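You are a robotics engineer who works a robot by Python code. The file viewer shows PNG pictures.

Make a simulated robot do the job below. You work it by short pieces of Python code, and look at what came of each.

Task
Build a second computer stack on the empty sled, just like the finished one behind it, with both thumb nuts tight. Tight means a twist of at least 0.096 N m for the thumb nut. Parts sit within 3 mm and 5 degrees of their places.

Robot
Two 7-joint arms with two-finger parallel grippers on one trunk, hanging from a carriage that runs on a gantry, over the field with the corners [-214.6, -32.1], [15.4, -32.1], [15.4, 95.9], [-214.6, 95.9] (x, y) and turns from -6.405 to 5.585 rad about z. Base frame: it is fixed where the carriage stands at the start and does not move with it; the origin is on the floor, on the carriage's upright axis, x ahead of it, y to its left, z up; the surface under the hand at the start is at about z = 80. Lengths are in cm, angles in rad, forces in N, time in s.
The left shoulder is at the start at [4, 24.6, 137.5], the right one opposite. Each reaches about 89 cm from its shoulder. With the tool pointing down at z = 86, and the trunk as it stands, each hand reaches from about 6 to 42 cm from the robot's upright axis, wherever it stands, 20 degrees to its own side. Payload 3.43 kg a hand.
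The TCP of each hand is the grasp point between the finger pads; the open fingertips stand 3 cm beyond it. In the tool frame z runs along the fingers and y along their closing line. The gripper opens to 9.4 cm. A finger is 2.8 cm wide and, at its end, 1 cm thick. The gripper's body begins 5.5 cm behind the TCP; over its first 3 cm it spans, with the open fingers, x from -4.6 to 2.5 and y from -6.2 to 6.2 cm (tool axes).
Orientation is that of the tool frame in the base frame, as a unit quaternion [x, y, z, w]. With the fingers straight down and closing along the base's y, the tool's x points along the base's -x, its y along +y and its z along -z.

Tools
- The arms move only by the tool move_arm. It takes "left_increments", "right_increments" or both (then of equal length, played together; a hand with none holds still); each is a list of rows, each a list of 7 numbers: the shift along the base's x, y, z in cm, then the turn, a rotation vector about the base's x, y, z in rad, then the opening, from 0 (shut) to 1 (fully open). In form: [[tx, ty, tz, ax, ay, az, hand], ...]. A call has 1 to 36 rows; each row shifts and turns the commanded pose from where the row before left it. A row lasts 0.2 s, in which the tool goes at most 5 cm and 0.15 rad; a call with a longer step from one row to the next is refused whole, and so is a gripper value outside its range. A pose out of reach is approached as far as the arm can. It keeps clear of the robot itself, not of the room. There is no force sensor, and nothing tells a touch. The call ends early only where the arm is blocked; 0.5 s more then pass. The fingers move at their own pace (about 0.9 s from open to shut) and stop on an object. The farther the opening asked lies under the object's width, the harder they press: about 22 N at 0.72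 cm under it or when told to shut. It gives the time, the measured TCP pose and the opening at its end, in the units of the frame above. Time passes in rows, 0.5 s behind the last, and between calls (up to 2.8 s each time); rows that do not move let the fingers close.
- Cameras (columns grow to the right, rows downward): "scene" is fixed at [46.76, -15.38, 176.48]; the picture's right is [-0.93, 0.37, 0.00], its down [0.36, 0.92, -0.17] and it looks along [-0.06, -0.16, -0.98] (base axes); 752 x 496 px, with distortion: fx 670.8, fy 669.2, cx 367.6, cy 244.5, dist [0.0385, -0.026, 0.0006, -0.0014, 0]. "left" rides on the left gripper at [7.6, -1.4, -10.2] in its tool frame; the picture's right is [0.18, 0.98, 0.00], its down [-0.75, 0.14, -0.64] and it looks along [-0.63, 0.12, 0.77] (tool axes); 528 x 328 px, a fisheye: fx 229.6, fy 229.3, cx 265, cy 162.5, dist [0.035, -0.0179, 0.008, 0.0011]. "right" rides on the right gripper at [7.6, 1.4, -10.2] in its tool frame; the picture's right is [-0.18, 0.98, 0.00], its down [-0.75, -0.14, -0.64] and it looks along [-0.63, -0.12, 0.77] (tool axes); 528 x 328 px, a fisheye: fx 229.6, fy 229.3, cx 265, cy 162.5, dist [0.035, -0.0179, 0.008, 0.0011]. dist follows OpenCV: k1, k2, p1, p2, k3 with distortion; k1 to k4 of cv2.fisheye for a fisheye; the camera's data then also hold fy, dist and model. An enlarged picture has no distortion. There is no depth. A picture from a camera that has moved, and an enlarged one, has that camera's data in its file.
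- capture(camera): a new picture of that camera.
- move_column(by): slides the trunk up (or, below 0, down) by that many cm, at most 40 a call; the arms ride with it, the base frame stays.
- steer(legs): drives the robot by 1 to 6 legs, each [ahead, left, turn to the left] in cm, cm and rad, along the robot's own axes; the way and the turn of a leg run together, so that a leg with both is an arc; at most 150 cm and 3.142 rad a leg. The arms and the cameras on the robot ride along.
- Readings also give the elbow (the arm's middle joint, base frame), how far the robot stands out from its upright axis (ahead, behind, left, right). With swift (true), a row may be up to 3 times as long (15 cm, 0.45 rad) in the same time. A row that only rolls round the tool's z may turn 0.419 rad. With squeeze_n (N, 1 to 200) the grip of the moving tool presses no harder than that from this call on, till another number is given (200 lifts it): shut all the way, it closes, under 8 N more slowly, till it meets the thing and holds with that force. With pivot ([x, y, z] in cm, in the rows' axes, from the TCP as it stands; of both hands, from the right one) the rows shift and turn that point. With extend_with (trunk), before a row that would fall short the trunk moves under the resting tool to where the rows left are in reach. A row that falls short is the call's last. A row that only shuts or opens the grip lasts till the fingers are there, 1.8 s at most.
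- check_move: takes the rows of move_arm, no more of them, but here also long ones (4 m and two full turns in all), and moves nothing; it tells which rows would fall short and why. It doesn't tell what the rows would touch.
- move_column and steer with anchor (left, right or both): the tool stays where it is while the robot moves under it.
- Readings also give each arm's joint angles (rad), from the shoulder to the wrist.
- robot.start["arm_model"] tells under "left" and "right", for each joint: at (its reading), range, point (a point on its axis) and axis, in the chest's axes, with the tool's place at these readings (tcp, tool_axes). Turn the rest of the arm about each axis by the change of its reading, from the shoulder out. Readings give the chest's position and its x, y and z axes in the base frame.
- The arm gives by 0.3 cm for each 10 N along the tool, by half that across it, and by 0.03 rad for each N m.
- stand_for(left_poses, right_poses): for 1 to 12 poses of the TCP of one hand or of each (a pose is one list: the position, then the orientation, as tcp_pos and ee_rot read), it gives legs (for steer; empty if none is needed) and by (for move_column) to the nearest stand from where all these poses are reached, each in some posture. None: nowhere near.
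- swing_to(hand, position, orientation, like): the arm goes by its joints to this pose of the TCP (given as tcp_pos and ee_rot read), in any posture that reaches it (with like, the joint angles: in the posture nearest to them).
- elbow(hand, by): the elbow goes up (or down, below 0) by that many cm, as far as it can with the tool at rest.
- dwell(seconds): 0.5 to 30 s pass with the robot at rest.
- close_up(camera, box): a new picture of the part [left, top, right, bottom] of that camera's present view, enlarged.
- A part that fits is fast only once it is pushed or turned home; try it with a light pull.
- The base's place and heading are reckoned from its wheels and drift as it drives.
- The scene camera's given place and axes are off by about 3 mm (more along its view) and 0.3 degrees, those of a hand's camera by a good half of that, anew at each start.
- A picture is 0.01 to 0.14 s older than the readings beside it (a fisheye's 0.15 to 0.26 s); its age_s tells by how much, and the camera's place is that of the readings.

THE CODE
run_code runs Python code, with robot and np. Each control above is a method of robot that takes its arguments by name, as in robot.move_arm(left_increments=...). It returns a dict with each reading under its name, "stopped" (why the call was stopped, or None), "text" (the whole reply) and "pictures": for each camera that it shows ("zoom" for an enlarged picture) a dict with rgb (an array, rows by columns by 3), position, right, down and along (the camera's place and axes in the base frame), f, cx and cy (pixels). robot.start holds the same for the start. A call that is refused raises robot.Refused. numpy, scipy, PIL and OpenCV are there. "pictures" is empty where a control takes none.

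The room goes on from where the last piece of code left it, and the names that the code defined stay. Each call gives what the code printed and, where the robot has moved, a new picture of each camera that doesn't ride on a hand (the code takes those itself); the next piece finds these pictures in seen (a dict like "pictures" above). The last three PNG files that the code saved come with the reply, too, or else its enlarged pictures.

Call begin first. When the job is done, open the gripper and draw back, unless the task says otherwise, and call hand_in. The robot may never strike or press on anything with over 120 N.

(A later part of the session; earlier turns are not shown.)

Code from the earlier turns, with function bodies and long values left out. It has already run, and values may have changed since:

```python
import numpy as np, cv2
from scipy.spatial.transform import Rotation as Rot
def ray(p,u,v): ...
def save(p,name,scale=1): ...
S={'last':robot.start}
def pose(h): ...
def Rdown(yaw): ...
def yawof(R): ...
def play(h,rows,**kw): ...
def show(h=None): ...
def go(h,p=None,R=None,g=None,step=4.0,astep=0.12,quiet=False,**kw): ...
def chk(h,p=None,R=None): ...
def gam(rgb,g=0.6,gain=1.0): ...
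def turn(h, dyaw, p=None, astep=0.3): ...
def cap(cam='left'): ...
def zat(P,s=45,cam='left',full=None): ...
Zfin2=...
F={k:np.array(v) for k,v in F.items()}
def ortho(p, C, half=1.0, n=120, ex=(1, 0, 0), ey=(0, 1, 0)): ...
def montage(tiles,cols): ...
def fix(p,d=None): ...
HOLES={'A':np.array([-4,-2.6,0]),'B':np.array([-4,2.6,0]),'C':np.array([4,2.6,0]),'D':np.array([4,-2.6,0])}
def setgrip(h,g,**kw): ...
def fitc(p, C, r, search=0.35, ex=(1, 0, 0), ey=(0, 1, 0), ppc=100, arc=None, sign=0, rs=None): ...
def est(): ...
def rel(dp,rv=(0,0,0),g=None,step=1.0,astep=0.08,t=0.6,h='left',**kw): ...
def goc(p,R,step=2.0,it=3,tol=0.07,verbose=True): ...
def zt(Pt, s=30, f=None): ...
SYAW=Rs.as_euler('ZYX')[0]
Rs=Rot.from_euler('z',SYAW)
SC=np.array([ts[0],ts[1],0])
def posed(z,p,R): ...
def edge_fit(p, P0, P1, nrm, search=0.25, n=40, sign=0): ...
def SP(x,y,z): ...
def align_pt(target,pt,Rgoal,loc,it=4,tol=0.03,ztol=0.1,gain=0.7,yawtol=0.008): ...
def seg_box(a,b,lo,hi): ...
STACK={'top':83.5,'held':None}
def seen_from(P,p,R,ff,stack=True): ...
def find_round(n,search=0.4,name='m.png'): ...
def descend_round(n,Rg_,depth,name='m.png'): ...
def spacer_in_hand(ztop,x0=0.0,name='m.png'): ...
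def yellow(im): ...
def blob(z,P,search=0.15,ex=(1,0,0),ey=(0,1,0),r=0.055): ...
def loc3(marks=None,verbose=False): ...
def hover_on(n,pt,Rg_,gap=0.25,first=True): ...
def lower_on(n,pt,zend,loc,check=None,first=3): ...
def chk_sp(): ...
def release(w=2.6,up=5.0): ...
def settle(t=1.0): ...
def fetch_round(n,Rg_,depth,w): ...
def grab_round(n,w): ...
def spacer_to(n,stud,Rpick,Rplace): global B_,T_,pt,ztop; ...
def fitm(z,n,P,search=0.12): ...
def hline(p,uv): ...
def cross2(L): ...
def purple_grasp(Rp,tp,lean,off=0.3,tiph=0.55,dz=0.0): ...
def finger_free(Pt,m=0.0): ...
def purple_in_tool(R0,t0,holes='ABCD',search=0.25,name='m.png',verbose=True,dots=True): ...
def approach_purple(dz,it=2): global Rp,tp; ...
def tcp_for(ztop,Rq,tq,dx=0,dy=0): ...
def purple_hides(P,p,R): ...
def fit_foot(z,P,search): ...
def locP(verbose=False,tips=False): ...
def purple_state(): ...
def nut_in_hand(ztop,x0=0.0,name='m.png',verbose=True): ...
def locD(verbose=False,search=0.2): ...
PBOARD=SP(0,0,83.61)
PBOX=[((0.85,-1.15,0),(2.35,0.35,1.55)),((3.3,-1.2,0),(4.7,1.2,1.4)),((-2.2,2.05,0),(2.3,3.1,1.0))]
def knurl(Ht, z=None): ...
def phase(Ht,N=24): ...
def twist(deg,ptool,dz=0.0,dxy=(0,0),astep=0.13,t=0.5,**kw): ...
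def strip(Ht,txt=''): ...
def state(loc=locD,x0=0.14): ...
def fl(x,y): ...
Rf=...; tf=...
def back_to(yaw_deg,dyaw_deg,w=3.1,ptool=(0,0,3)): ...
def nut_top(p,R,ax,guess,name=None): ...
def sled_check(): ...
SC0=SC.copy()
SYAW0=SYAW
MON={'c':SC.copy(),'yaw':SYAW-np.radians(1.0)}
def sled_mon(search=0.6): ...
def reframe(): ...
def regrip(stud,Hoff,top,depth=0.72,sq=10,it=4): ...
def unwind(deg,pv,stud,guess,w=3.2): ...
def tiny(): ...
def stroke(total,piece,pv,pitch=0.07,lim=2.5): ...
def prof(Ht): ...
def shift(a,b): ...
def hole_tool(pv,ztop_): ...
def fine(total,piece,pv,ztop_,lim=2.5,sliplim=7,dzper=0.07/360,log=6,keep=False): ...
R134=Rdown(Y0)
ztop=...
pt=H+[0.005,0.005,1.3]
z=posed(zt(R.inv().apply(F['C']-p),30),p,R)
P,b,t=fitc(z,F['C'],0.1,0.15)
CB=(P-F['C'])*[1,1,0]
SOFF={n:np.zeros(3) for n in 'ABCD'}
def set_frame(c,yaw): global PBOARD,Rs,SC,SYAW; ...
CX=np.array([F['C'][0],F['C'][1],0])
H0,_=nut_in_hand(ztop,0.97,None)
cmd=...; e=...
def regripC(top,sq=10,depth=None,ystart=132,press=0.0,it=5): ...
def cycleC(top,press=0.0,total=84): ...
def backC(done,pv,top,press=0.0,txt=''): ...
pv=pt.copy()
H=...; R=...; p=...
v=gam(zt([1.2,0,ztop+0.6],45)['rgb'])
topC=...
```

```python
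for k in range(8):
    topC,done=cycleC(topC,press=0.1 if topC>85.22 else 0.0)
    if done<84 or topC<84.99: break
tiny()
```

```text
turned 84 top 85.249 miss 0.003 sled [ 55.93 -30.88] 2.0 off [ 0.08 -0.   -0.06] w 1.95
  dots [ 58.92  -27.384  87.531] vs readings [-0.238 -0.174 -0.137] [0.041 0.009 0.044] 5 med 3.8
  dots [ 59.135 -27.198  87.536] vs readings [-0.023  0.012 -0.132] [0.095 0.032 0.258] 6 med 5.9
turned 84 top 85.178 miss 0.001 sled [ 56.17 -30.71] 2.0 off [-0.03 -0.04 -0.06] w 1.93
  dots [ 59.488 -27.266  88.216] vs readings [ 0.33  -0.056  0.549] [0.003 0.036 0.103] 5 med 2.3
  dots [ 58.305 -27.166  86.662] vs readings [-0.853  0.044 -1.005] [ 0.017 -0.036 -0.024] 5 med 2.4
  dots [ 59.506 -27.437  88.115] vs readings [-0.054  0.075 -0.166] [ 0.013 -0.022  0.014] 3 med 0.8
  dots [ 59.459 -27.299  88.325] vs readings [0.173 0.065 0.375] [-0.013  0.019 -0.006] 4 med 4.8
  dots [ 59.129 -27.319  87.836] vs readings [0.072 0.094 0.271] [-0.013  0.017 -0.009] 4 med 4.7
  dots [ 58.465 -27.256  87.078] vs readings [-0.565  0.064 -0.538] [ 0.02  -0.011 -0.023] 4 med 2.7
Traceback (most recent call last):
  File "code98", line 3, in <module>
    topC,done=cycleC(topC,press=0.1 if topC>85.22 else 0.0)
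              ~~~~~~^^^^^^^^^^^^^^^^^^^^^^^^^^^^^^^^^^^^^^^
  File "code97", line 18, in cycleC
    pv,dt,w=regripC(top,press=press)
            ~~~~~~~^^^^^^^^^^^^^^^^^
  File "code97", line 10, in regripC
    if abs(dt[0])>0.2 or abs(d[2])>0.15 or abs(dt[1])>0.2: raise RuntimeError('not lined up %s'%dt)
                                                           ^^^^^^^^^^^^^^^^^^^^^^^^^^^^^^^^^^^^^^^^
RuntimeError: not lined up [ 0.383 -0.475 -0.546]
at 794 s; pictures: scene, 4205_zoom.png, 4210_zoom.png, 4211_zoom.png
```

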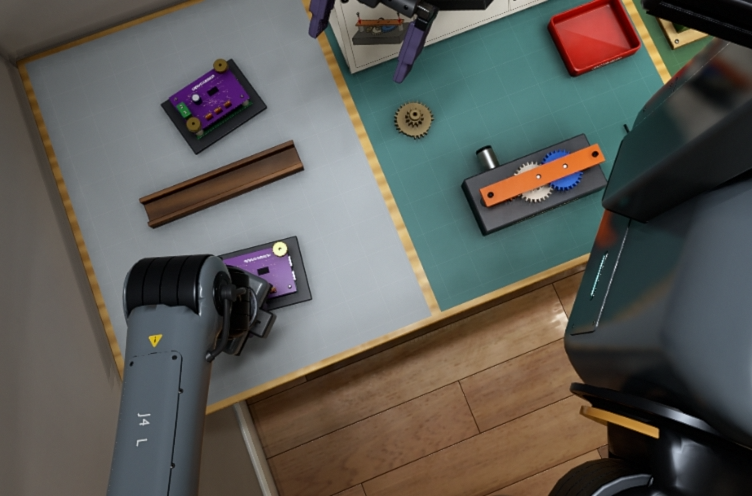

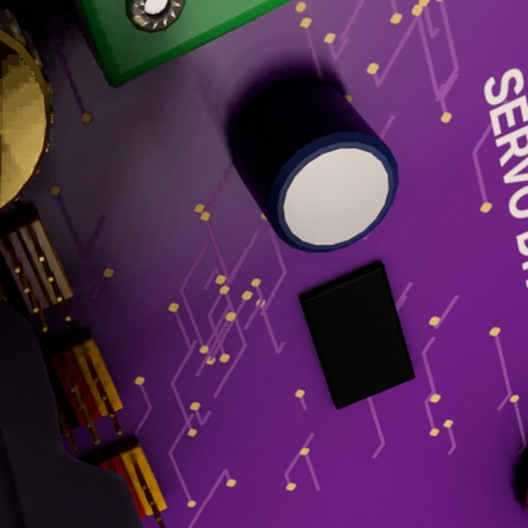

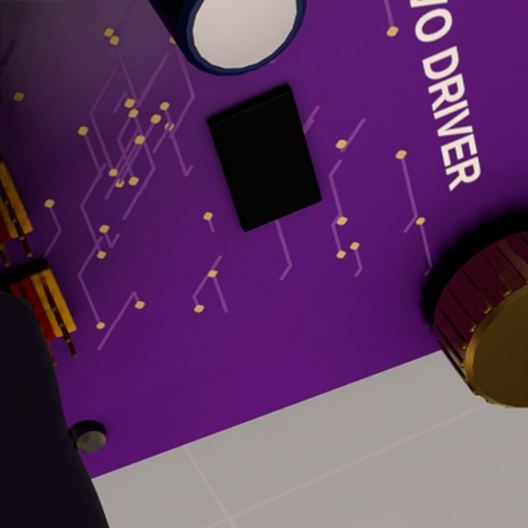

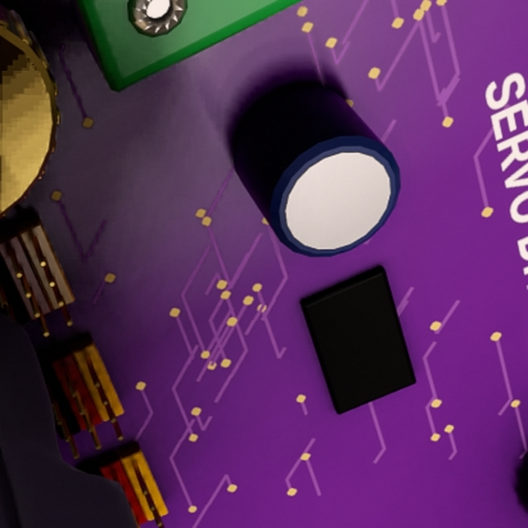

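```python
show('left');v1=gam(zt([1.2,0,3],48)['rgb'])
rel([0,0,3.0],step=0.6)
p,R=est();f=cap();ff=posed(f,p,R);z=posed(zat([56.5,-30.5,83.6],85,full=ff),p,R)
save(np.hstack([v1,gam(z['rgb'])]),'z.png')
o=gam(ortho(z,[56,-31,83.61],7,701));save(o,'o.png')
```

```text
left [ 59.14 -27.37  87.67] yaw 134.10 z [0.0, -0.004, -1.0] w 2.81 q [1.499, 0.681, -1.979, 1.89, -1.15, -0.194, -0.45] elb [68.29, -3.05, 125.99] t 793.6
at 796 s; pictures: scene, z.png, o.png
```

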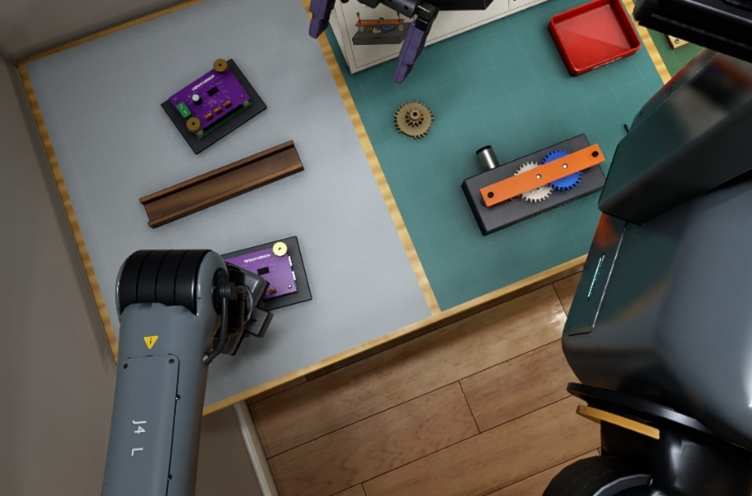

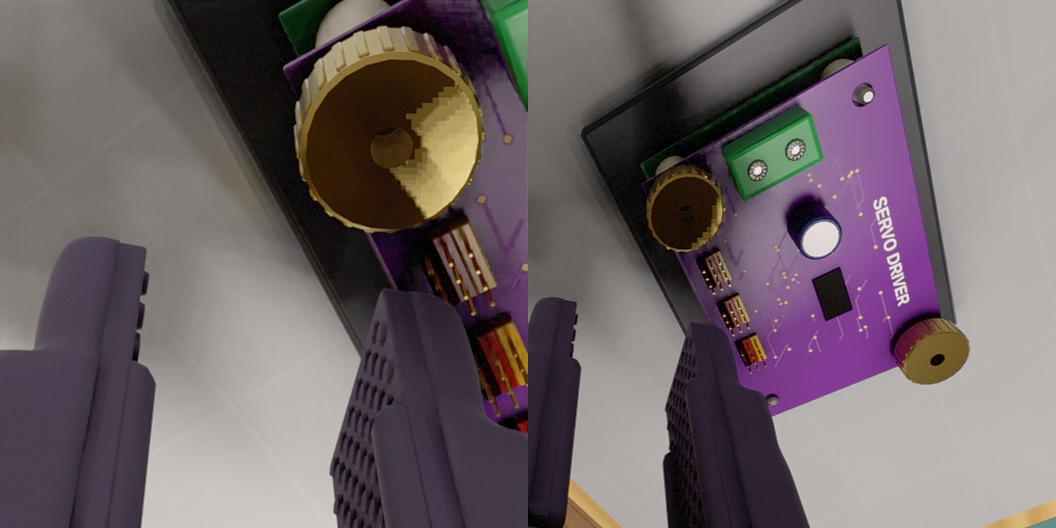

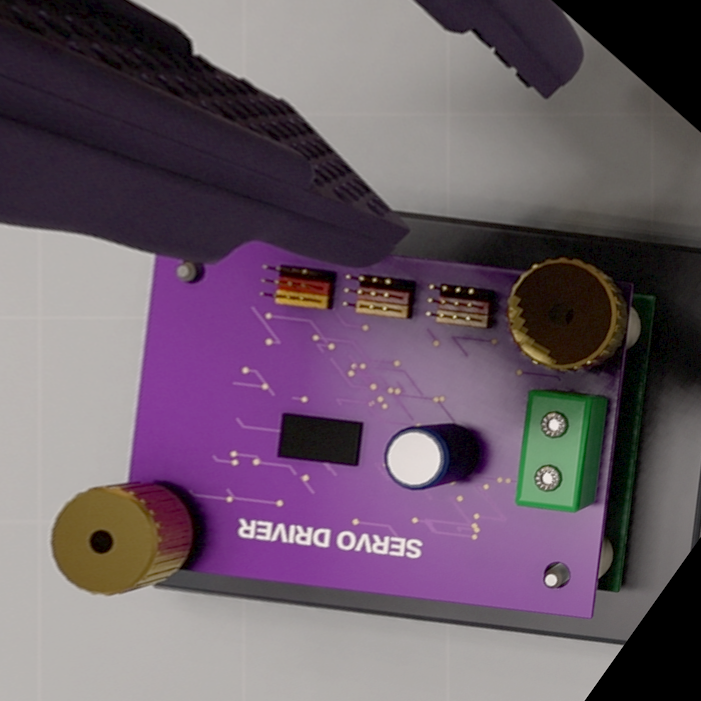

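```python
set_frame((56.47,-32.46),np.radians(-6.6));STACK['held']=None
p,R=reframe();p,R=reframe();print(SC,np.degrees(SYAW));p,R=locD(True)
CX=np.array([F['C'][0],F['C'][1],0]);AX=np.array([F['A'][0],F['A'][1],0])
print('nut C',nut_top(p,R,CX,85.24),'nut A',nut_top(p,R,AX,84.93))
c=fix(Zfin2);o=Rf.inv().apply(c['position']-tf)
for nme,uv,yy in (('pin',(421,436),2.87),('pin',(356,427),2.87),('pin',(558,461),2.87),('screw',(229,314),0.5),('block',(262,349),1.05)):
    d=Rf.inv().apply(ray(c,*fl(*uv)));print(nme,o+d*(yy-o[1])/d[1]-[0,0,2.16])
# one more view, from the other side, for the nut's height and the pins
ff=posed(cap(),p,R);z=posed(zat(SP(2.2,2.2,84.3),40,full=ff),p,R);save(gam(z['rgb']),'z.png',1.3)
```

```text
[ 56.402 -32.462   0.   ] -6.779810722933064
  dots [ 59.088 -27.26   90.27 ] vs readings [-0.003 -0.     0.084] [-0.017  0.012  0.014] 17 med 0.1
nut C (np.float64(85.2892283655265), np.float64(0.04649735045836008)) nut A (np.float64(84.98746659331469), np.float64(0.02644814195039043))
pin [1.212 2.87  1.028]
pin [1.952 2.87  0.993]
pin [-0.345  2.87   1.04 ]
screw [4.009 0.5   1.454]
block [3.425 1.05  1.229]
at 796 s; pictures: z.png
```

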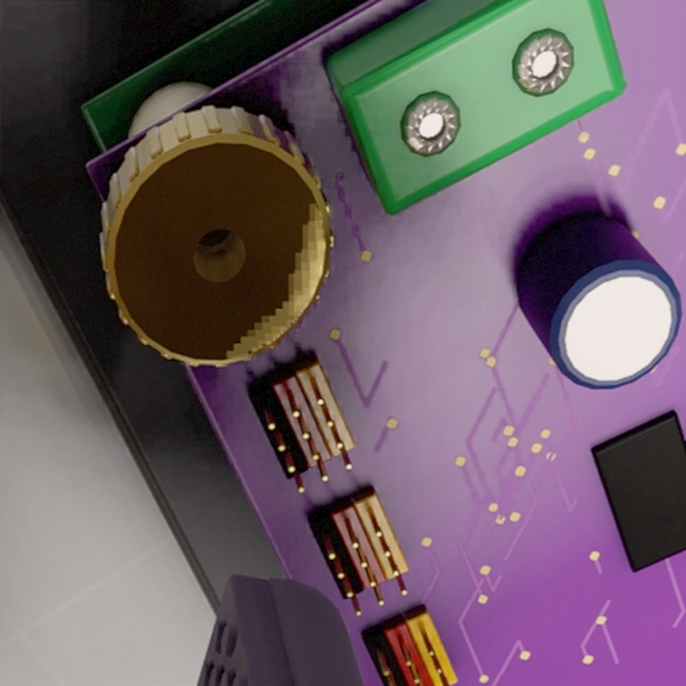

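```python
MON['c']=SC+[0.45,0.0,0];MON['yaw']=SYAW
print(sled_mon(),sled_mon(),np.degrees(SYAW))
TOFF=np.array([0.5,0,3.0])
def strict():
    p0,R0=est();p,R=locD(search=0.3)
    if np.abs(p-p0).max()>0.35 or (R*R0.inv()).magnitude()>0.03: raise RuntimeError('lost the board')
    return reframe()
def measureC(guess):
    # open fingers, camera over the board and well to the side of the nut
    p,R=strict();ax=np.array([F['C'][0],F['C'][1],0]);t=nut_top(p,R,ax,guess);return t[0]
def spinC(top,press=0.18,y1=200,y2=12,piece=15):
    # starts hovering at yaw 135 with the fingers open, ends there too
    p,R=strict();ax=np.array([F['C'][0],F['C'][1],0])
    setgrip('left',0.0,squeeze_n=10)
    y=np.degrees(yawof(R)-SYAW);twist(y1-y,R.inv().apply(ax+[0,0,top]-p),astep=0.15)
    for k in range(3):
        p,R=locD();d=ax+[0,0,top+0.25]-(p+R.apply(TOFF));tl=np.cross(R.apply([0,0,1]),[0,0,-1.])
        if np.abs(d).max()>1.2: raise RuntimeError('far off')
        if np.abs(d).max()<0.09 or k==2: break
        rel(d*(1 if k==0 else 0.6),tl*0.7*(np.linalg.norm(tl)>0.007),step=0.4,t=0.5)
    rel([0,0,d[2]-0.25-press],step=0.15,t=0.5)
    p,R=locD();pv=R.inv().apply(ax+[0,0,top]-p);tip=(p+R.apply(TOFF))[2]
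    c0,y0,_=sled_mon();done=0;ok=True
    while done<y1-y2-1e-6:
        a=min(piece,y1-y2-done);r=twist(-a,pv,-0.07*a/360,t=0);done+=a;c,yy,q=sled_mon(0.9)
        if abs(yy-y0)>2.5 or np.linalg.norm(c-c0)>0.6 or r.get('stopped'): print('sled moves',yy-y0,c-c0,q);ok=False;break
    rel([0,0,press+0.75],step=0.4,t=0);setgrip('left',0.3)
    twist(135-(y1-done),pv,astep=0.15)
    t=measureC(top-0.03);print('spun %.0f, tips stood at %.2f, top %.3f'%(done,tip,t),'sled',SC[:2].round(2),'%.1f'%np.degrees(SYAW));return t,ok
Rc=Rdown(SYAW+np.radians(135));STACK['held']=((-0.6,-1.05,3.0),(1.6,1.05,5.2))
goc(CX+[0,0,86.1]-Rc.apply(TOFF),Rc,step=0.8,it=2)
topC=measureC(85.25);print(topC)
for k in range(2):
    topC,ok=spinC(topC)
    if not ok: break
save(gam(zt([0.8,0,4.0],45)['rgb']),'z.png',1.0)
```

```text
(array([ 56.897, -32.562]), np.float64(-7.103336545705026), np.float64(0.009467098160185093)) (array([ 56.9  , -32.564]), np.float64(-7.108780336289551), np.float64(0.00691050100283849)) -6.779810722933064
at [ 60.382 -29.928  89.178] err [-0.021  0.046  0.078] rot err deg [ 0.035 -0.148 -0.127]
85.20536450522481
Traceback (most recent call last):
  File "code101", line 35, in <module>
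    topC,ok=spinC(topC)
            ~~~~~^^^^^^
  File "code101", line 18, in spinC
    p,R=locD();d=ax+[0,0,top+0.25]-(p+R.apply(TOFF));tl=np.cross(R.apply([0,0,1]),[0,0,-1.])
        ~~~~^^
  File "code80", line 36, in locD
    s=least_squares(f_,np.zeros(6),loss='soft_l1');p=p0+s.x[:3];R=Rot.from_rotvec(s.x[3:])*R0
  File "code80", line 35, in f_
    return np.r_[np.concatenate([(onz(zz[k],*uv,Q[2])-Q)[:2] for Q,k,uv in obs])/0.008,x[:3]/0.1,x[3:]/0.0015]
                 ~~~~~~~~~~~~~~^^^^^^^^^^^^^^^^^^^^^^^^^^^^^^^^^^^^^^^^^^^^^^^^^
ValueError: need at least one array to concatenate
at 803 s; pictures: scene, 4300_zoom.png, 4303_zoom.png, 4304_zoom.png
```

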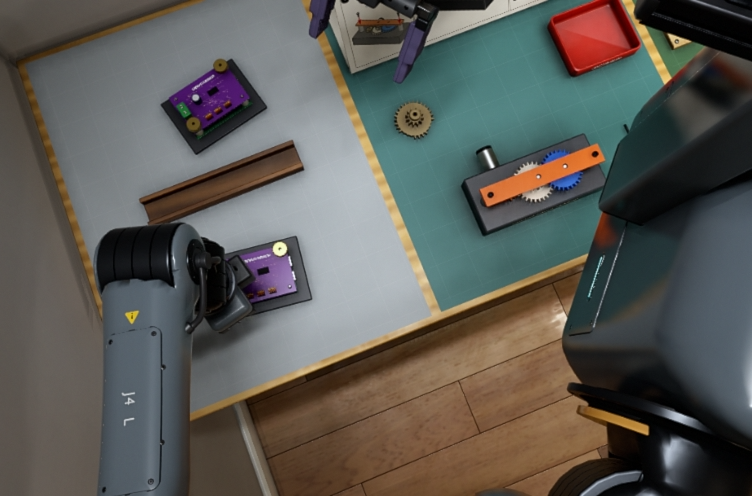

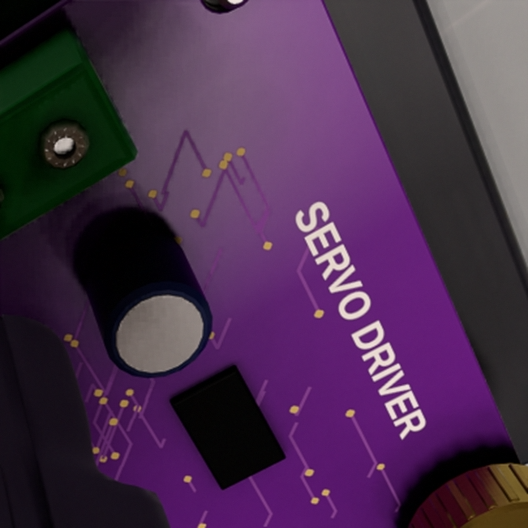

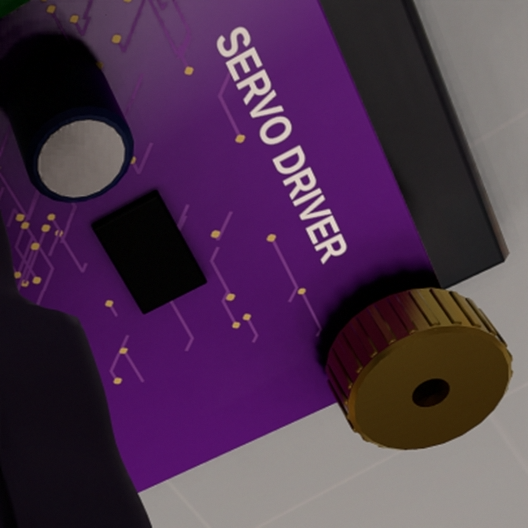

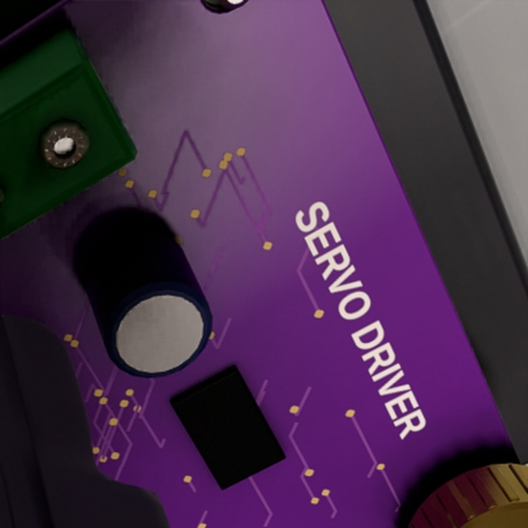

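```python
def spinC(top,press=0.2,y1=200,y2=12,piece=15):
    p,R=strict();ax=np.array([F['C'][0],F['C'][1],0])
    rel(ax+[0,0,top+0.6]-(p+R.apply(TOFF)),np.cross(R.apply([0,0,1]),[0,0,-1.])*0.5,t=0.5);p,R=locD()
    setgrip('left',0.0,squeeze_n=10)
    y=np.degrees(yawof(R)-SYAW)%360;twist(y1-y,R.inv().apply(ax+[0,0,top]-p),astep=0.15)
    p,R=est();d=ax+[0,0,top+0.25]-(p+R.apply(TOFF))
    if np.abs(d).max()>0.8: raise RuntimeError('far off')
    rel(d*[0.7,0.7,1],step=0.3,t=0.5)
    p,R=est();d=ax+[0,0,top-press]-(p+R.apply(TOFF));rel(d*[0.5,0.5,1],step=0.15,t=0.5)
    p,R=est();pv=R.inv().apply(ax+[0,0,top]-p);tip=(p+R.apply(TOFF))[2]
    c0,y0,_=sled_mon();done=0;ok=True
    while done<y1-y2-1e-6:
        a=min(piece,y1-y2-done);r=twist(-a,pv,-0.07*a/360,t=0);done+=a;c,yy,q=sled_mon(0.9)
        if abs(yy-y0)>2.5 or np.linalg.norm(c-c0)>0.6 or r.get('stopped'): print('sled moves',yy-y0,c-c0,q);ok=False;break
    rel([0,0,press+0.75],step=0.4,t=0);setgrip('left',0.3)
    twist(135-(y1-done),pv,astep=0.15)
    t=measureC(top-0.03);print('spun %.0f, tips stood at %.2f, top %.3f'%(done,tip,t),'sled',SC[:2].round(2),'%.1f'%np.degrees(SYAW));return t,ok
setgrip('left',0.3);twist(-65,TOFF,astep=0.15)
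topC=measureC(85.22);print(topC)
for k in range(2):
    topC,ok=spinC(topC)
    if not ok: break
tiny()
```

```text
85.19443362123921
spun 188, tips stood at 85.31, top 85.158 sled [ 56.32 -32.57] -6.8
spun 188, tips stood at 85.38, top 85.119 sled [ 56.32 -32.46] -6.8
at 859 s; pictures: scene, t.png
```

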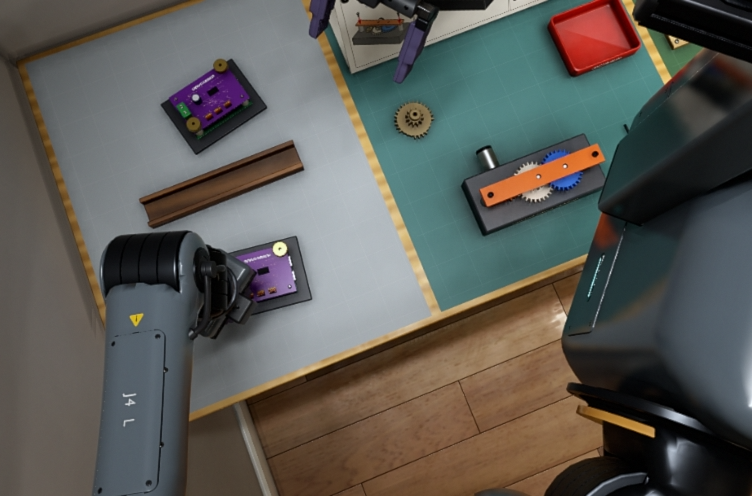

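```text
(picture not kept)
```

```python
hist=[topC]
for k in range(8):
    topC,ok=spinC(topC,press=0.08);hist.append(topC)
    if not ok or (len(hist)>2 and hist[-3]-hist[-1]<0.03) or topC<84.86: break
tiny()
```

```text
spun 188, tips stood at 85.18, top 85.107 sled [ 56.32 -32.52] -6.9
spun 188, tips stood at 85.23, top 85.062 sled [ 56.44 -32.55] -6.9
spun 188, tips stood at 85.14, top 85.045 sled [ 56.39 -32.47] -7.0
spun 188, tips stood at 85.19, top 85.024 sled [ 56.4  -32.49] -7.0
spun 188, tips stood at 85.18, top 84.992 sled [ 56.41 -32.54] -6.9
spun 188, tips stood at 85.13, top 84.949 sled [ 56.38 -32.45] -6.9
spun 188, tips stood at 85.07, top 84.946 sled [ 56.4  -32.51] -7.0
spun 188, tips stood at 85.02, top 84.948 sled [ 56.34 -32.47] -7.0
at 1064 s; pictures: scene, t.png
```

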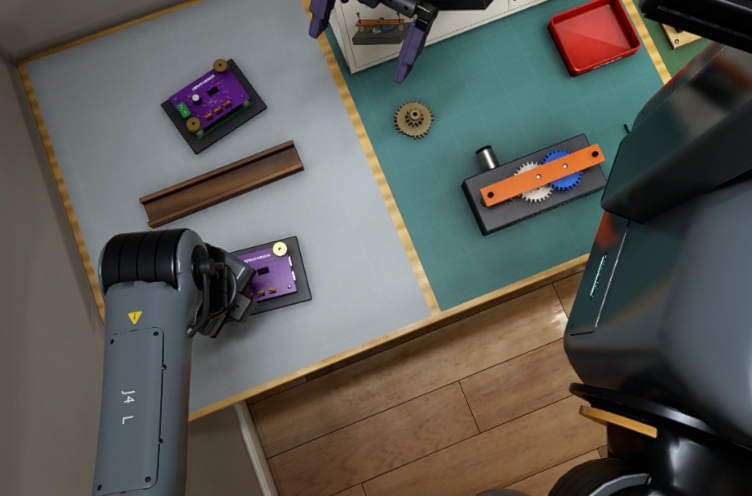

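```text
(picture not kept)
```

```python
STACK['held']=None
def aimC(dz,ystart=56.5,it=5,top=84.94,Hoff=0.95):
    for k in range(it):
        p,R=strict() if k==0 else locD();ax=np.array([F['C'][0],F['C'][1],0]);d=ax+[0,0,top+dz]-(p+R.apply([Hoff,0,3]))
        rv=(Rdown(SYAW+np.radians(ystart))*R.inv()).as_rotvec();dt=R.inv().apply(d)
        if np.abs(d[:2]).max()>0.9: raise RuntimeError('far off')
        if k==it-1 or (abs(dt[1])<0.08 and abs(dt[0])<0.08 and abs(d[2])<0.1 and abs(rv[2])<0.02): break
        rv[:2]*=0.7*(np.abs(rv[:2])>0.008);rv[2]*=abs(rv[2])>0.012
        dd=np.where(np.abs(d)>0.25,d,0.55*d)
        rel(dd-np.cross(rv,R.apply([Hoff,0,2.7])),rv,step=0.3,t=0.5)
    print('aim off',dt,'yaw rel %.1f'%np.degrees(yawof(R)-SYAW));return p,R,dt
setgrip('left',2.75/9.4)
twist(56.5-135,np.array([0.5,0,3]),astep=0.15)
p,R,dt=aimC(0.3)
v1=gam(zt([1.3,0,3.3],48)['rgb'])
if np.abs(dt[:2]).max()<0.13:
    p,R,dt=aimC(-0.6)
save(np.hstack([v1,gam(zt([1.3,0,2.8],48)['rgb'])]),'z.png')
```

```text
aim off [ 0.056  0.044 -0.034] yaw rel 56.6
aim off [-0.016 -0.046 -0.047] yaw rel 56.6
at 1071 s; pictures: scene, z.png
```

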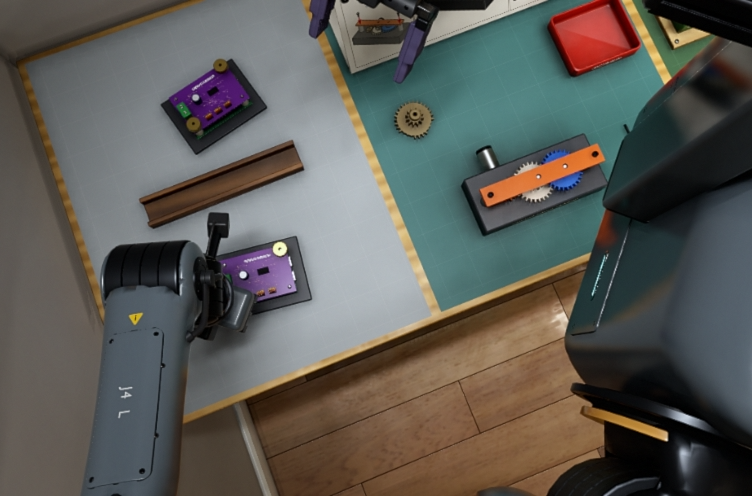

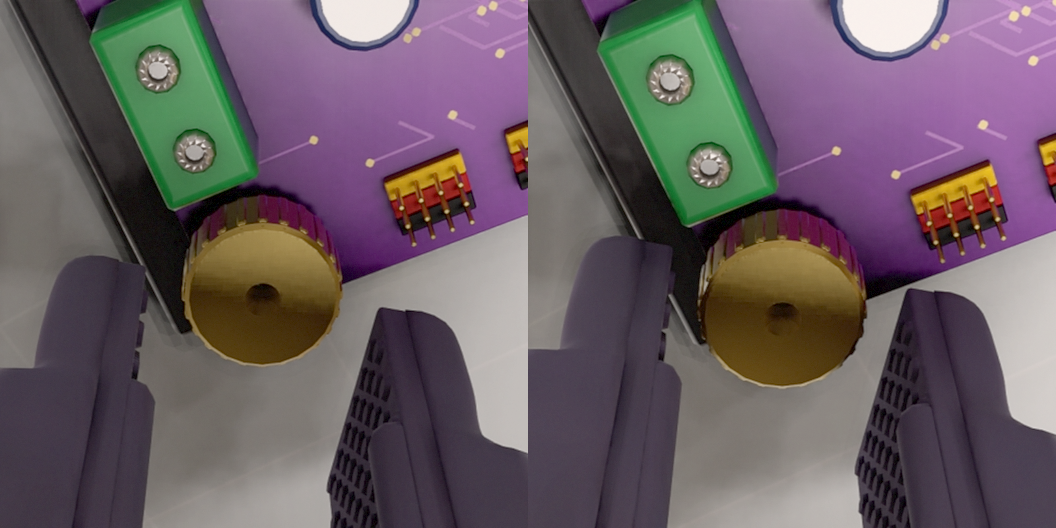

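```python
def tightenC(p,R,total=12):
    ax=np.array([F['C'][0],F['C'][1],0])
    setgrip('left',0.235);setgrip('left',0.0,squeeze_n=18);settle(1.0)
    pv=R.inv().apply(ax+[0,0,84.94]-p);pv[1]=0.01;print('w',S['last']['left_width'],pv)
    rel([0,0,-0.1],t=0.5)
    y0=yawof(pose('left')[1])
    done,why=fine(total,2,pv,pv[2],lim=1.8,log=15,dzper=0,sliplim=99,keep=True)
    print('hand turned %.1f'%np.degrees(y0-yawof(pose('left')[1])),'w',S['last']['left_width'])
    v=gam(zt([1.3,0,2.8],48)['rgb'])
    setgrip('left',2.75/9.4);settle(0.5);rel([0,0,1.1],step=0.4,t=0.5)
    p,R=strict();print(SC,np.degrees(SYAW));return v,pv,done
STRIPS=[]
v,pv,done=tightenC(p,R)
m_=montage(STRIPS,1);save(np.hstack([np.pad(m_,((0,528-len(m_)),(0,0),(0,0))),v]),'z.png')
```

```text
w 1.92 [0.936 0.01  2.353]
end after 12 slip -11.6 (deg, sled, slip, corr, holex): [(2, -0.0, -2.0, 0.91, 1.06), (4, -0.0, -1.8, 0.9, 1.06), (6, -0.1, -2.0, 0.91, 1.06), (8, -0.0, -2.0, 0.94, 1.06), (10, -0.0, -2.0, 0.93, 1.05), (12, -0.0, -1.8, 0.91, 1.04)]
hand turned 11.9 w 1.87
[ 56.477 -32.497   0.   ] -6.962450855967787
at 1083 s; pictures: scene, z.png
```

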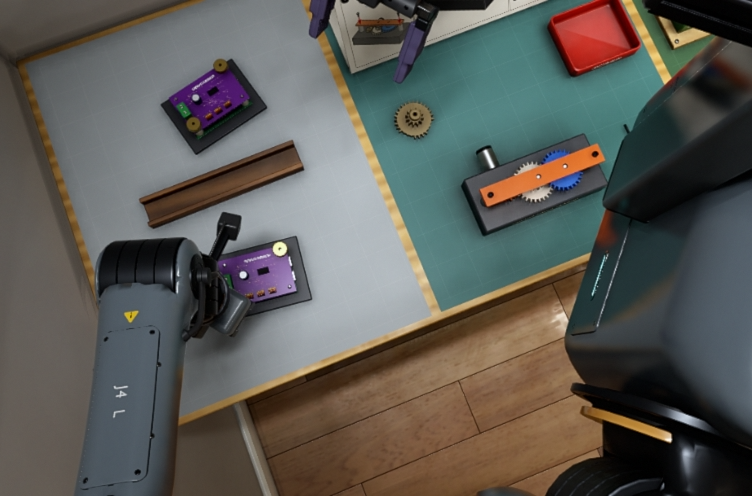

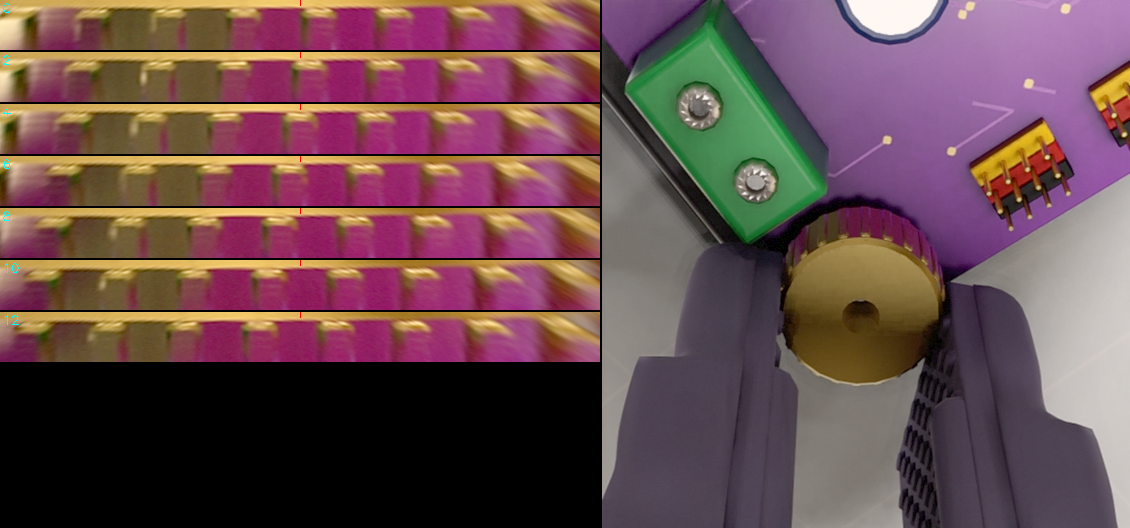

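```python
twist(50-np.degrees(yawof(pose('left')[1])-SYAW),np.array([0.95,0,3]))
p,R,dt=aimC(0.3,ystart=50,Hoff=0.9)
p,R,dt=aimC(-0.35,ystart=50,Hoff=0.9)
setgrip('left',0.235);setgrip('left',0.0,squeeze_n=18);settle(1.0)
p0,R=locD();cmd=0;print(p0,S['last']['left_width'])
for k in range(9):
    rel([0,0,-0.15],t=0.6);cmd+=0.15
    p,R=locD();print('cmd %.2f actual %.3f deflection %.3f'%(cmd,p0[2]-p[2],cmd-(p0[2]-p[2])),p[:2]-p0[:2],S['last']['left_width'])
    if p0[2]-p[2]>0.3 or cmd-(p0[2]-p[2])>0.85: break
rel([0,0,cmd-(p0[2]-p[2])-0.08],step=0.2,t=0.6)
tiny()
```

```text
aim off [-0.002  0.005  0.085] yaw rel 49.6
aim off [ 0.062  0.069 -0.009] yaw rel 49.6
[ 61.452 -29.803  87.583] 1.91
cmd 0.15 actual 0.009 deflection 0.141 [0.007 0.001] 1.91
cmd 0.30 actual 0.014 deflection 0.286 [0.016 0.005] 1.91
cmd 0.45 actual 0.127 deflection 0.323 [0.004 0.006] 1.91
cmd 0.60 actual 0.266 deflection 0.334 [-0.006 -0.01 ] 1.91
cmd 0.75 actual 0.476 deflection 0.274 [-0.024 -0.026] 1.91
at 1098 s; pictures: scene, t.png
```

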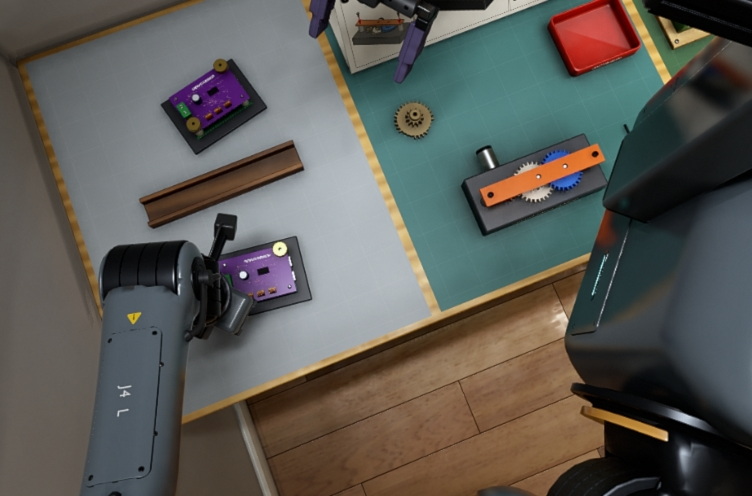

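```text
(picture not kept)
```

```python
setgrip('left',2.75/9.4);settle(0.5);rel([0,0,1.3],step=0.4,t=0.5)
twist(7,np.array([0.9,0,3]))
p,R,dt=aimC(0.3,ystart=56,Hoff=0.9)
p,R,dt=aimC(-0.6,ystart=56,Hoff=0.9)
def tightenC(p,R,total=10,sq=200,piece=2.5):
    ax=np.array([F['C'][0],F['C'][1],0])
    setgrip('left',0.235);setgrip('left',0.0,squeeze_n=sq);settle(1.2)
    pv=R.inv().apply(ax+[0,0,84.94]-p);pv[1]=0.01;print('w',S['last']['left_width'],pv)
    y0=yawof(pose('left')[1])
    done,why=fine(total,piece,pv,pv[2],lim=1.8,log=15,dzper=0,sliplim=99)
    print('hand turned %.1f'%np.degrees(y0-yawof(pose('left')[1])),'w',S['last']['left_width'])
    setgrip('left',2.75/9.4);settle(0.5);rel([0,0,1.1],step=0.4,t=0.5)
    p,R=strict();print(SC,np.degrees(SYAW));return pv,done
pv,done=tightenC(p,R)
def aim(stud,dz,ystart,Hoff,it=5,top=84.94):
    for k in range(it):
        p,R=strict() if k==0 else locD();ax=np.array([F[stud][0],F[stud][1],0]);d=ax+[0,0,top+dz]-(p+R.apply([Hoff,0,3]))
        rv=(Rdown(SYAW+np.radians(ystart))*R.inv()).as_rotvec();dt=R.inv().apply(d)
        if np.abs(d[:2]).max()>1.3: raise RuntimeError('far off')
        if k==it-1 or (abs(dt[1])<0.08 and abs(dt[0])<0.09 and abs(d[2])<0.1 and abs(rv[2])<0.03): break
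        rv[:2]*=0.7*(np.abs(rv[:2])>0.008);rv[2]*=abs(rv[2])>0.012
        rel(np.where(np.abs(d)>0.25,d,0.55*d)-np.cross(rv,R.apply([Hoff,0,2.7])),rv,step=0.3,t=0.5)
    return p,R,dt
def sliptest(stud,ystart,Hoff,sq):
    aim(stud,0.3,ystart,Hoff);aim(stud,-0.3,ystart,Hoff)
    setgrip('left',0.235);setgrip('left',0.0,squeeze_n=sq);settle(1.2)
    p0,R=locD();cmd=0;o=[]
    for k in range(10):
        rel([0,0,-0.15],t=0.5);cmd+=0.15;p,R=locD();a=p0[2]-p[2];o.append((round(float(a),2),round(float(cmd-a),2)))
        if a>0.3 or cmd-a>0.95: break
    print(stud,'offset',Hoff,'squeeze',sq,'w',S['last']['left_width'],'(slid, deflection):',o)
    rel([0,0,cmd-a-0.05],step=0.2,t=0.5);setgrip('left',2.9/9.4);settle(0.5);rel([0,0,1.0],step=0.4,t=0.5)
rel([0,0,1.5],t=0);turn('left',np.radians(170))
AX=np.array([F['A'][0],F['A'][1],0]);RA=Rdown(SYAW+np.radians(235))
goc(AX+[0,0,89.3],RA,step=2,it=1,verbose=False)
sliptest('A',235,0.0,18);sliptest('A',235,0.9,18);sliptest('A',235,0.0,200)
tiny()
```

```text
aim off [-0.031  0.    -0.041] yaw rel 56.6
aim off [-0.039 -0.065 -0.022] yaw rel 56.6
w 1.9 [0.861 0.01  2.378]
end after 10.0 slip -10.6 (deg, sled, slip, corr, holex): [(2.5, -0.1, -1.8, 0.94, 0.94), (5.0, -0.0, -2.8, 0.91, 0.93), (7.5, 0.7, -3.4, 0.92, 0.93), (10.0, 0.5, -2.6, 0.9, 0.91)]
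hand turned 10.1 w 1.87
[ 56.425 -32.423   0.   ] -6.724720710928204
left [ 61.4  -29.74  90.1 ] yaw -149.98 z [-0.001, -0.002, -1.0] w 2.81 q [1.529, 0.667, -1.881, 1.815, -1.25, -0.11, 0.834] elb [68.56, -3.97, 126.02] t 1120.2
A offset 0.0 squeeze 18 w 1.94 (slid, deflection): [(0.0, 0.15), (0.01, 0.29), (0.07, 0.38), (0.25, 0.35), (0.41, 0.34)]
A offset 0.9 squeeze 18 w 1.92 (slid, deflection): [(0.0, 0.15), (0.01, 0.29), (0.1, 0.35), (0.27, 0.33), (0.42, 0.33)]
A offset 0.0 squeeze 200 w 1.89 (slid, deflection): [(0.0, 0.15), (-0.01, 0.31), (-0.0, 0.45), (0.07, 0.53), (0.28, 0.47), (0.45, 0.45)]
at 1171 s; pictures: scene, t.png
```

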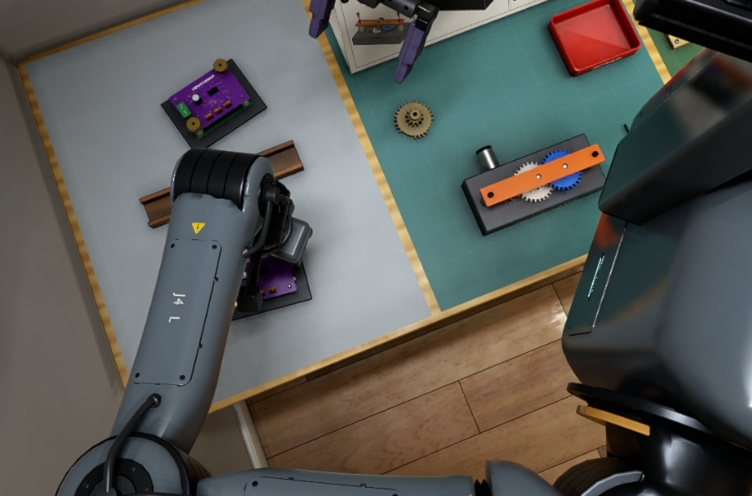

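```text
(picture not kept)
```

```python
def tightenA(total=18,piece=3,ystart=250):
    p,R,dt=aim('A',0.3,ystart,0.0);p,R,dt=aim('A',-0.7,ystart,0.0)
    ax=np.array([F['A'][0],F['A'][1],0])
    setgrip('left',0.235);setgrip('left',0.0,squeeze_n=200);settle(1.2)
    pv=R.inv().apply(ax+[0,0,84.93]-p);pv[1]=0.01;print('w',S['last']['left_width'],pv)
    done,why=fine(total,piece,pv,pv[2],lim=1.8,log=15,dzper=0,sliplim=99)
    setgrip('left',2.9/9.4);settle(0.5);rel([0,0,1.1],step=0.4,t=0.5)
    p,R=strict();print(SC,np.degrees(SYAW))
    return pv,done
twist(15,np.array([0,0,3.]))
pv,done=tightenA()
twist(done,pv)
pv,done=tightenA(12)
tiny()
```

```text
w 1.86 [0.029 0.01  2.302]
end after 18 slip -7.6 (deg, sled, slip, corr, holex): [(3, 0.0, -2.4, 0.94, -0.03), (6, 0.1, -0.8, 0.95, -0.03), (9, -0.2, -1.0, 0.9, -0.05), (12, -0.2, -0.8, 0.95, -0.04), (15, -0.8, -0.8, 0.91, -0.04), (18, -0.8, -1.8, 0.92, -0.01)]
[ 56.329 -32.625   0.   ] -7.2749421556740606
w 1.91 [-0.036  0.01   2.222]
end after 12 slip -11.8 (deg, sled, slip, corr, holex): [(3, 0.1, -3.0, 0.9, -0.09), (6, -0.1, -3.0, 0.87, -0.1), (9, -0.0, -3.0, 0.89, -0.1), (12, -0.3, -2.8, 0.93, -0.12)]
[ 56.229 -32.563   0.   ] -7.517254646100176
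at 1203 s; pictures: scene, t.png
```

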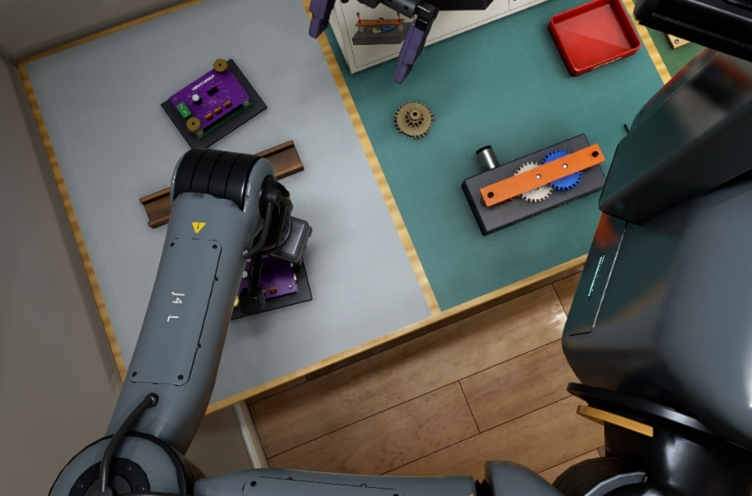

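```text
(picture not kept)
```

```python
def gap():
    z=zt([1.4,0,2.2],42);w=S['last']['left_width']/2
    a=edge_fit(z,np.array([1.3,-(w+0.93),1.7]),np.array([1.3,-(w+0.93),2.3]),np.array([0,-1.,0]),0.3,n=20)
    b=edge_fit(z,np.array([1.0,w+0.93,1.7]),np.array([1.0,w+0.93,2.3]),np.array([0,1.,0]),0.3,n=20)
    return 2*w+(a[0]+a[1]+b[0]+b[1])/2
rel([0,0,1.3],t=0);p,R=pose('left');turn('left',SYAW+np.radians(84)-yawof(R)%(2*np.pi))
CX=np.array([F['C'][0],F['C'][1],0]);RC=Rdown(SYAW+np.radians(84));setgrip('left',2.7/9.4)
goc(CX+[0,0,89.0]-RC.apply([0.9,0,0]),RC,step=2,it=1,verbose=False)
p,R,dt=aim('C',0.3,84,0.9,top=84.93)
for k in range(5):
    p,R,dt=aim('C',-0.22,84,0.9,top=84.93,it=2);tipz=(p+R.apply([0,0,3]))[2];print('tips',round(tipz,3),dt)
    if 84.66<tipz<84.76: break
    rel([0,0,0.5*(84.71-tipz)],t=0.5)
setgrip('left',0.235);setgrip('left',0.0,squeeze_n=200);settle(1.2)
p,R=locD();CX=np.array([F['C'][0],F['C'][1],0]);pv=R.inv().apply(CX+[0,0,84.93]-p);pv[1]=0.01;print(S['last']['left_width'],pv)
if S['last']['left_width']>1.7:
    H=hole_tool(pv,pv[2]);a=prof(H);c0,y0,_=sled_mon()
    for k in range(13):
        twist(-3,pv,0.0);H=hole_tool(pv,pv[2]);b=prof(H);s,cc=shift(a,b);a=b;c,y,q=sled_mon(0.9);p,R=locD()
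        print('yaw %.1f slip %.1f (%.2f) w %.2f gap %.3f sled %.1f tips %.2f holex %.2f'%(np.degrees(yawof(R)-SYAW),s,cc,S['last']['left_width'],gap(),y-y0,(p+R.apply([0,0,3]))[2],H[0]))
        if abs(y-y0)>2 or np.linalg.norm(c-c0)>0.5 or S['last']['left_width']<1.7 or H[0]>1.2: break
save(gam(zt([1.3,0,2.8],48)['rgb']),'z.png')
setgrip('left',2.7/9.4);settle(0.5);rel([0,0,1.1],step=0.4,t=0.5)
```

```text
left [ 52.13 -34.8   89.59] yaw 76.51 z [0.002, 0.001, -1.0] w 2.82 q [1.768, 0.302, -2.22, 1.887, -0.956, 0.007, -1.107] elb [63.92, -14.59, 132.8] t 1206.2
tips 84.863 [ 0.01  -0.067  0.151]
tips 84.765 [ 0.005 -0.07   0.055]
tips 84.746 [-0.006  0.022  0.035]
1.9 [0.885 0.01  2.819]
yaw 81.3 slip -2.4 (0.90) w 1.90 gap 2.337 sled -0.0 tips 84.76 holex 0.96
yaw 78.3 slip -3.4 (0.90) w 1.90 gap 2.333 sled -0.0 tips 84.74 holex 0.92
yaw 75.3 slip -3.2 (0.94) w 1.89 gap 2.158 sled 0.0 tips 84.73 holex 0.92
yaw 72.3 slip -2.8 (0.92) w 1.88 gap 2.318 sled -0.0 tips 84.74 holex 0.90
yaw 69.2 slip -3.4 (0.92) w 1.88 gap 2.317 sled 0.2 tips 84.69 holex 0.85
yaw 66.3 slip -2.8 (0.89) w 1.88 gap 2.321 sled -0.1 tips 84.72 holex 0.85
yaw 63.8 slip -2.0 (0.91) w 1.88 gap 2.321 sled -0.3 tips 84.71 holex 0.86
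yaw 60.9 slip -1.2 (0.90) w 1.88 gap 2.321 sled -0.3 tips 84.71 holex 0.88
yaw 58.3 slip -0.6 (0.90) w 1.88 gap 2.327 sled -0.8 tips 84.72 holex 0.88
yaw 55.2 slip -3.2 (0.89) w 1.89 gap 2.336 sled -0.9 tips 84.76 holex 0.88
yaw 52.0 slip -3.8 (0.91) w 1.88 gap 2.334 sled -0.6 tips 84.75 holex 0.86
yaw 49.1 slip -2.4 (0.90) w 1.88 gap 2.337 sled -0.6 tips 84.75 holex 0.88
yaw 45.9 slip -3.0 (0.89) w 1.88 gap 2.338 sled -0.6 tips 84.75 holex 0.89
at 1235 s; pictures: scene, z.png
```

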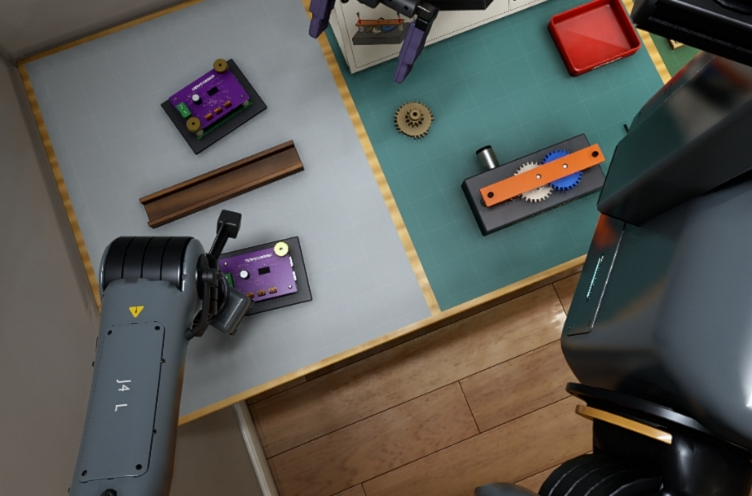

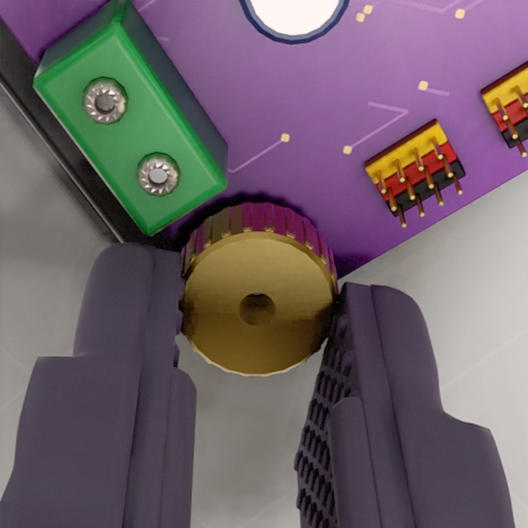

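```python
rel([0,0,2.0],step=1,t=0);p,R=pose('left');turn('left',SYAW+np.pi-yawof(R)%(2*np.pi))
setgrip('left',0.88)
goc(SP(0,0,89.5),Rdown(SYAW+np.pi),step=2,it=1,verbose=False)
p,R=strict();print(SC,np.degrees(SYAW))
for zt_ in (87.3,86.1):
    for k in range(3):
        p,R=locD();d=SP(0,0,zt_)-p;rv=(Rdown(SYAW+np.pi)*R.inv()).as_rotvec()
        if np.abs(d).max()<0.1 and abs(rv[2])<0.008: break
        rel(np.where(np.abs(d)>0.25,d,0.6*d),rv*0.7*(np.abs(rv)>0.006),step=0.5,t=0.5)
print(d,np.degrees(rv))
setgrip('left',0.76);setgrip('left',0.0,squeeze_n=15);settle(0.8);show('left')
if 6.5<S['last']['left_width']<6.95:
    p,R=strict();print('gripped',SC,np.degrees(SYAW))
    for it in range(2):
        dy=SYAW0-SYAW;d=SC0-SC;n=max(2,int(np.linalg.norm(d)/0.1),int(abs(dy)/0.012))
        if np.linalg.norm(d)<0.12 and abs(dy)<0.008: break
        play('left',[[float(d[0]/n),float(d[1]/n),0,0,0,float(dy/n),0.0]]*n);settle(0.6)
        set_frame(SC0,SYAW0);p,R=reframe();p,R=reframe();print('now',SC,np.degrees(SYAW))
setgrip('left',0.88,squeeze_n=200);settle(0.5)
rel([0,0,2.5],step=0.6,t=0);rel([0,0,3],step=1.5)
p,R=strict();print('free',SC,np.degrees(SYAW),'start',SC0,np.degrees(SYAW0))
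tiny()
```

```text
left [ 61.37 -30.07  90.81] yaw 172.66 z [0.004, -0.002, -1.0] w 2.7 q [1.548, 0.667, -1.88, 1.831, -1.26, -0.103, 0.199] elb [68.65, -3.76, 126.49] t 1237.4
[ 56.221 -32.519   0.   ] -8.184152335779887
[-0.069 -0.004 -0.056] [0.169 0.114 0.136]
left [ 56.3  -32.58  86.05] yaw 171.74 z [0.002, -0.004, -1.0] w 6.73 q [1.459, 0.522, -1.911, 1.784, -1.203, -0.18, 0.276] elb [67.22, -8.48, 123.39] t 1247.4
gripped [ 56.202 -32.592   0.   ] -8.1488291043465
now [ 55.478 -30.851   0.   ] 2.4919984911651825
free [ 55.407 -30.923   0.   ] 2.6774668749238604 start [ 55.538 -30.868   0.   ] 2.939056958077178
at 1256 s; pictures: scene, t.png
```

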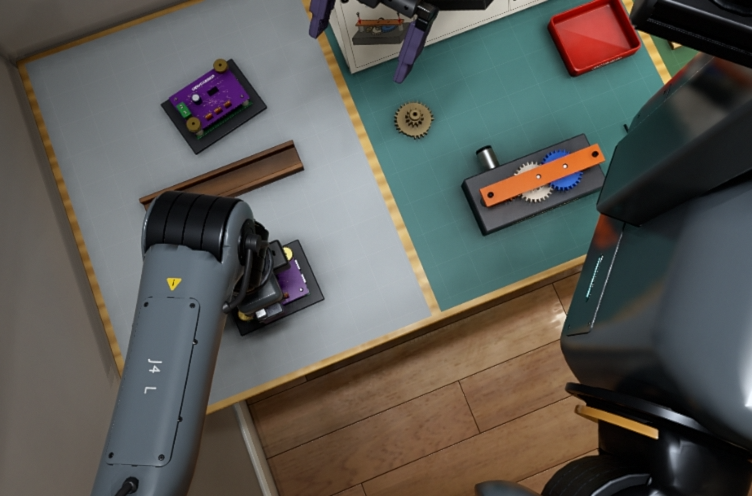

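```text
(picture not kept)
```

```python
rel([0,0,3],step=1.5,t=0);turn('left',np.pi/2)
Rv=Rot.from_euler('z',SYAW)*Rot.from_euler('x',-np.radians(62))*Rdown(-np.pi/2)
Pv=SP(1.3,8.6,91.3)
r=chk('left',Pv+[0,0,2],Rv)
if 'every row' in r['text']:
    go('left',Pv+[0,0,2],Rv,step=1.5,astep=0.08);go('left',Pv,Rv,step=1);settle(1.0)
    f=fix(cap());zN=fix(zat(SP(0,0,84),62,full=f))
    save(gam(zN['rgb'])[::-1,::-1],'z.png',2)
```

```text
left [ 55.48 -30.81  94.62] yaw -86.92 z [0.001, 0.004, -1.0] w 8.22 q [1.679, 0.576, -1.925, 1.991, -1.269, -0.033, 2.192] elb [68.04, -6.74, 130.18] t 1258.4
every row is in reach
left [ 56.44 -22.39  93.51] yaw -87.65 z [0.04, -0.884, -0.465] w 8.22 q [1.103, 1.457, -2.107, 2.313, 0.321, -0.14, 0.904] elb [61.28, 22.94, 123.59] t 1261.7
left [ 56.2  -22.27  91.31] yaw -87.42 z [0.039, -0.883, -0.467] w 8.22 q [1.052, 1.401, -2.121, 2.255, 0.386, -0.124, 0.883] elb [62.15, 21.74, 122.47] t 1262.6
at 1264 s; pictures: scene, z.png
```

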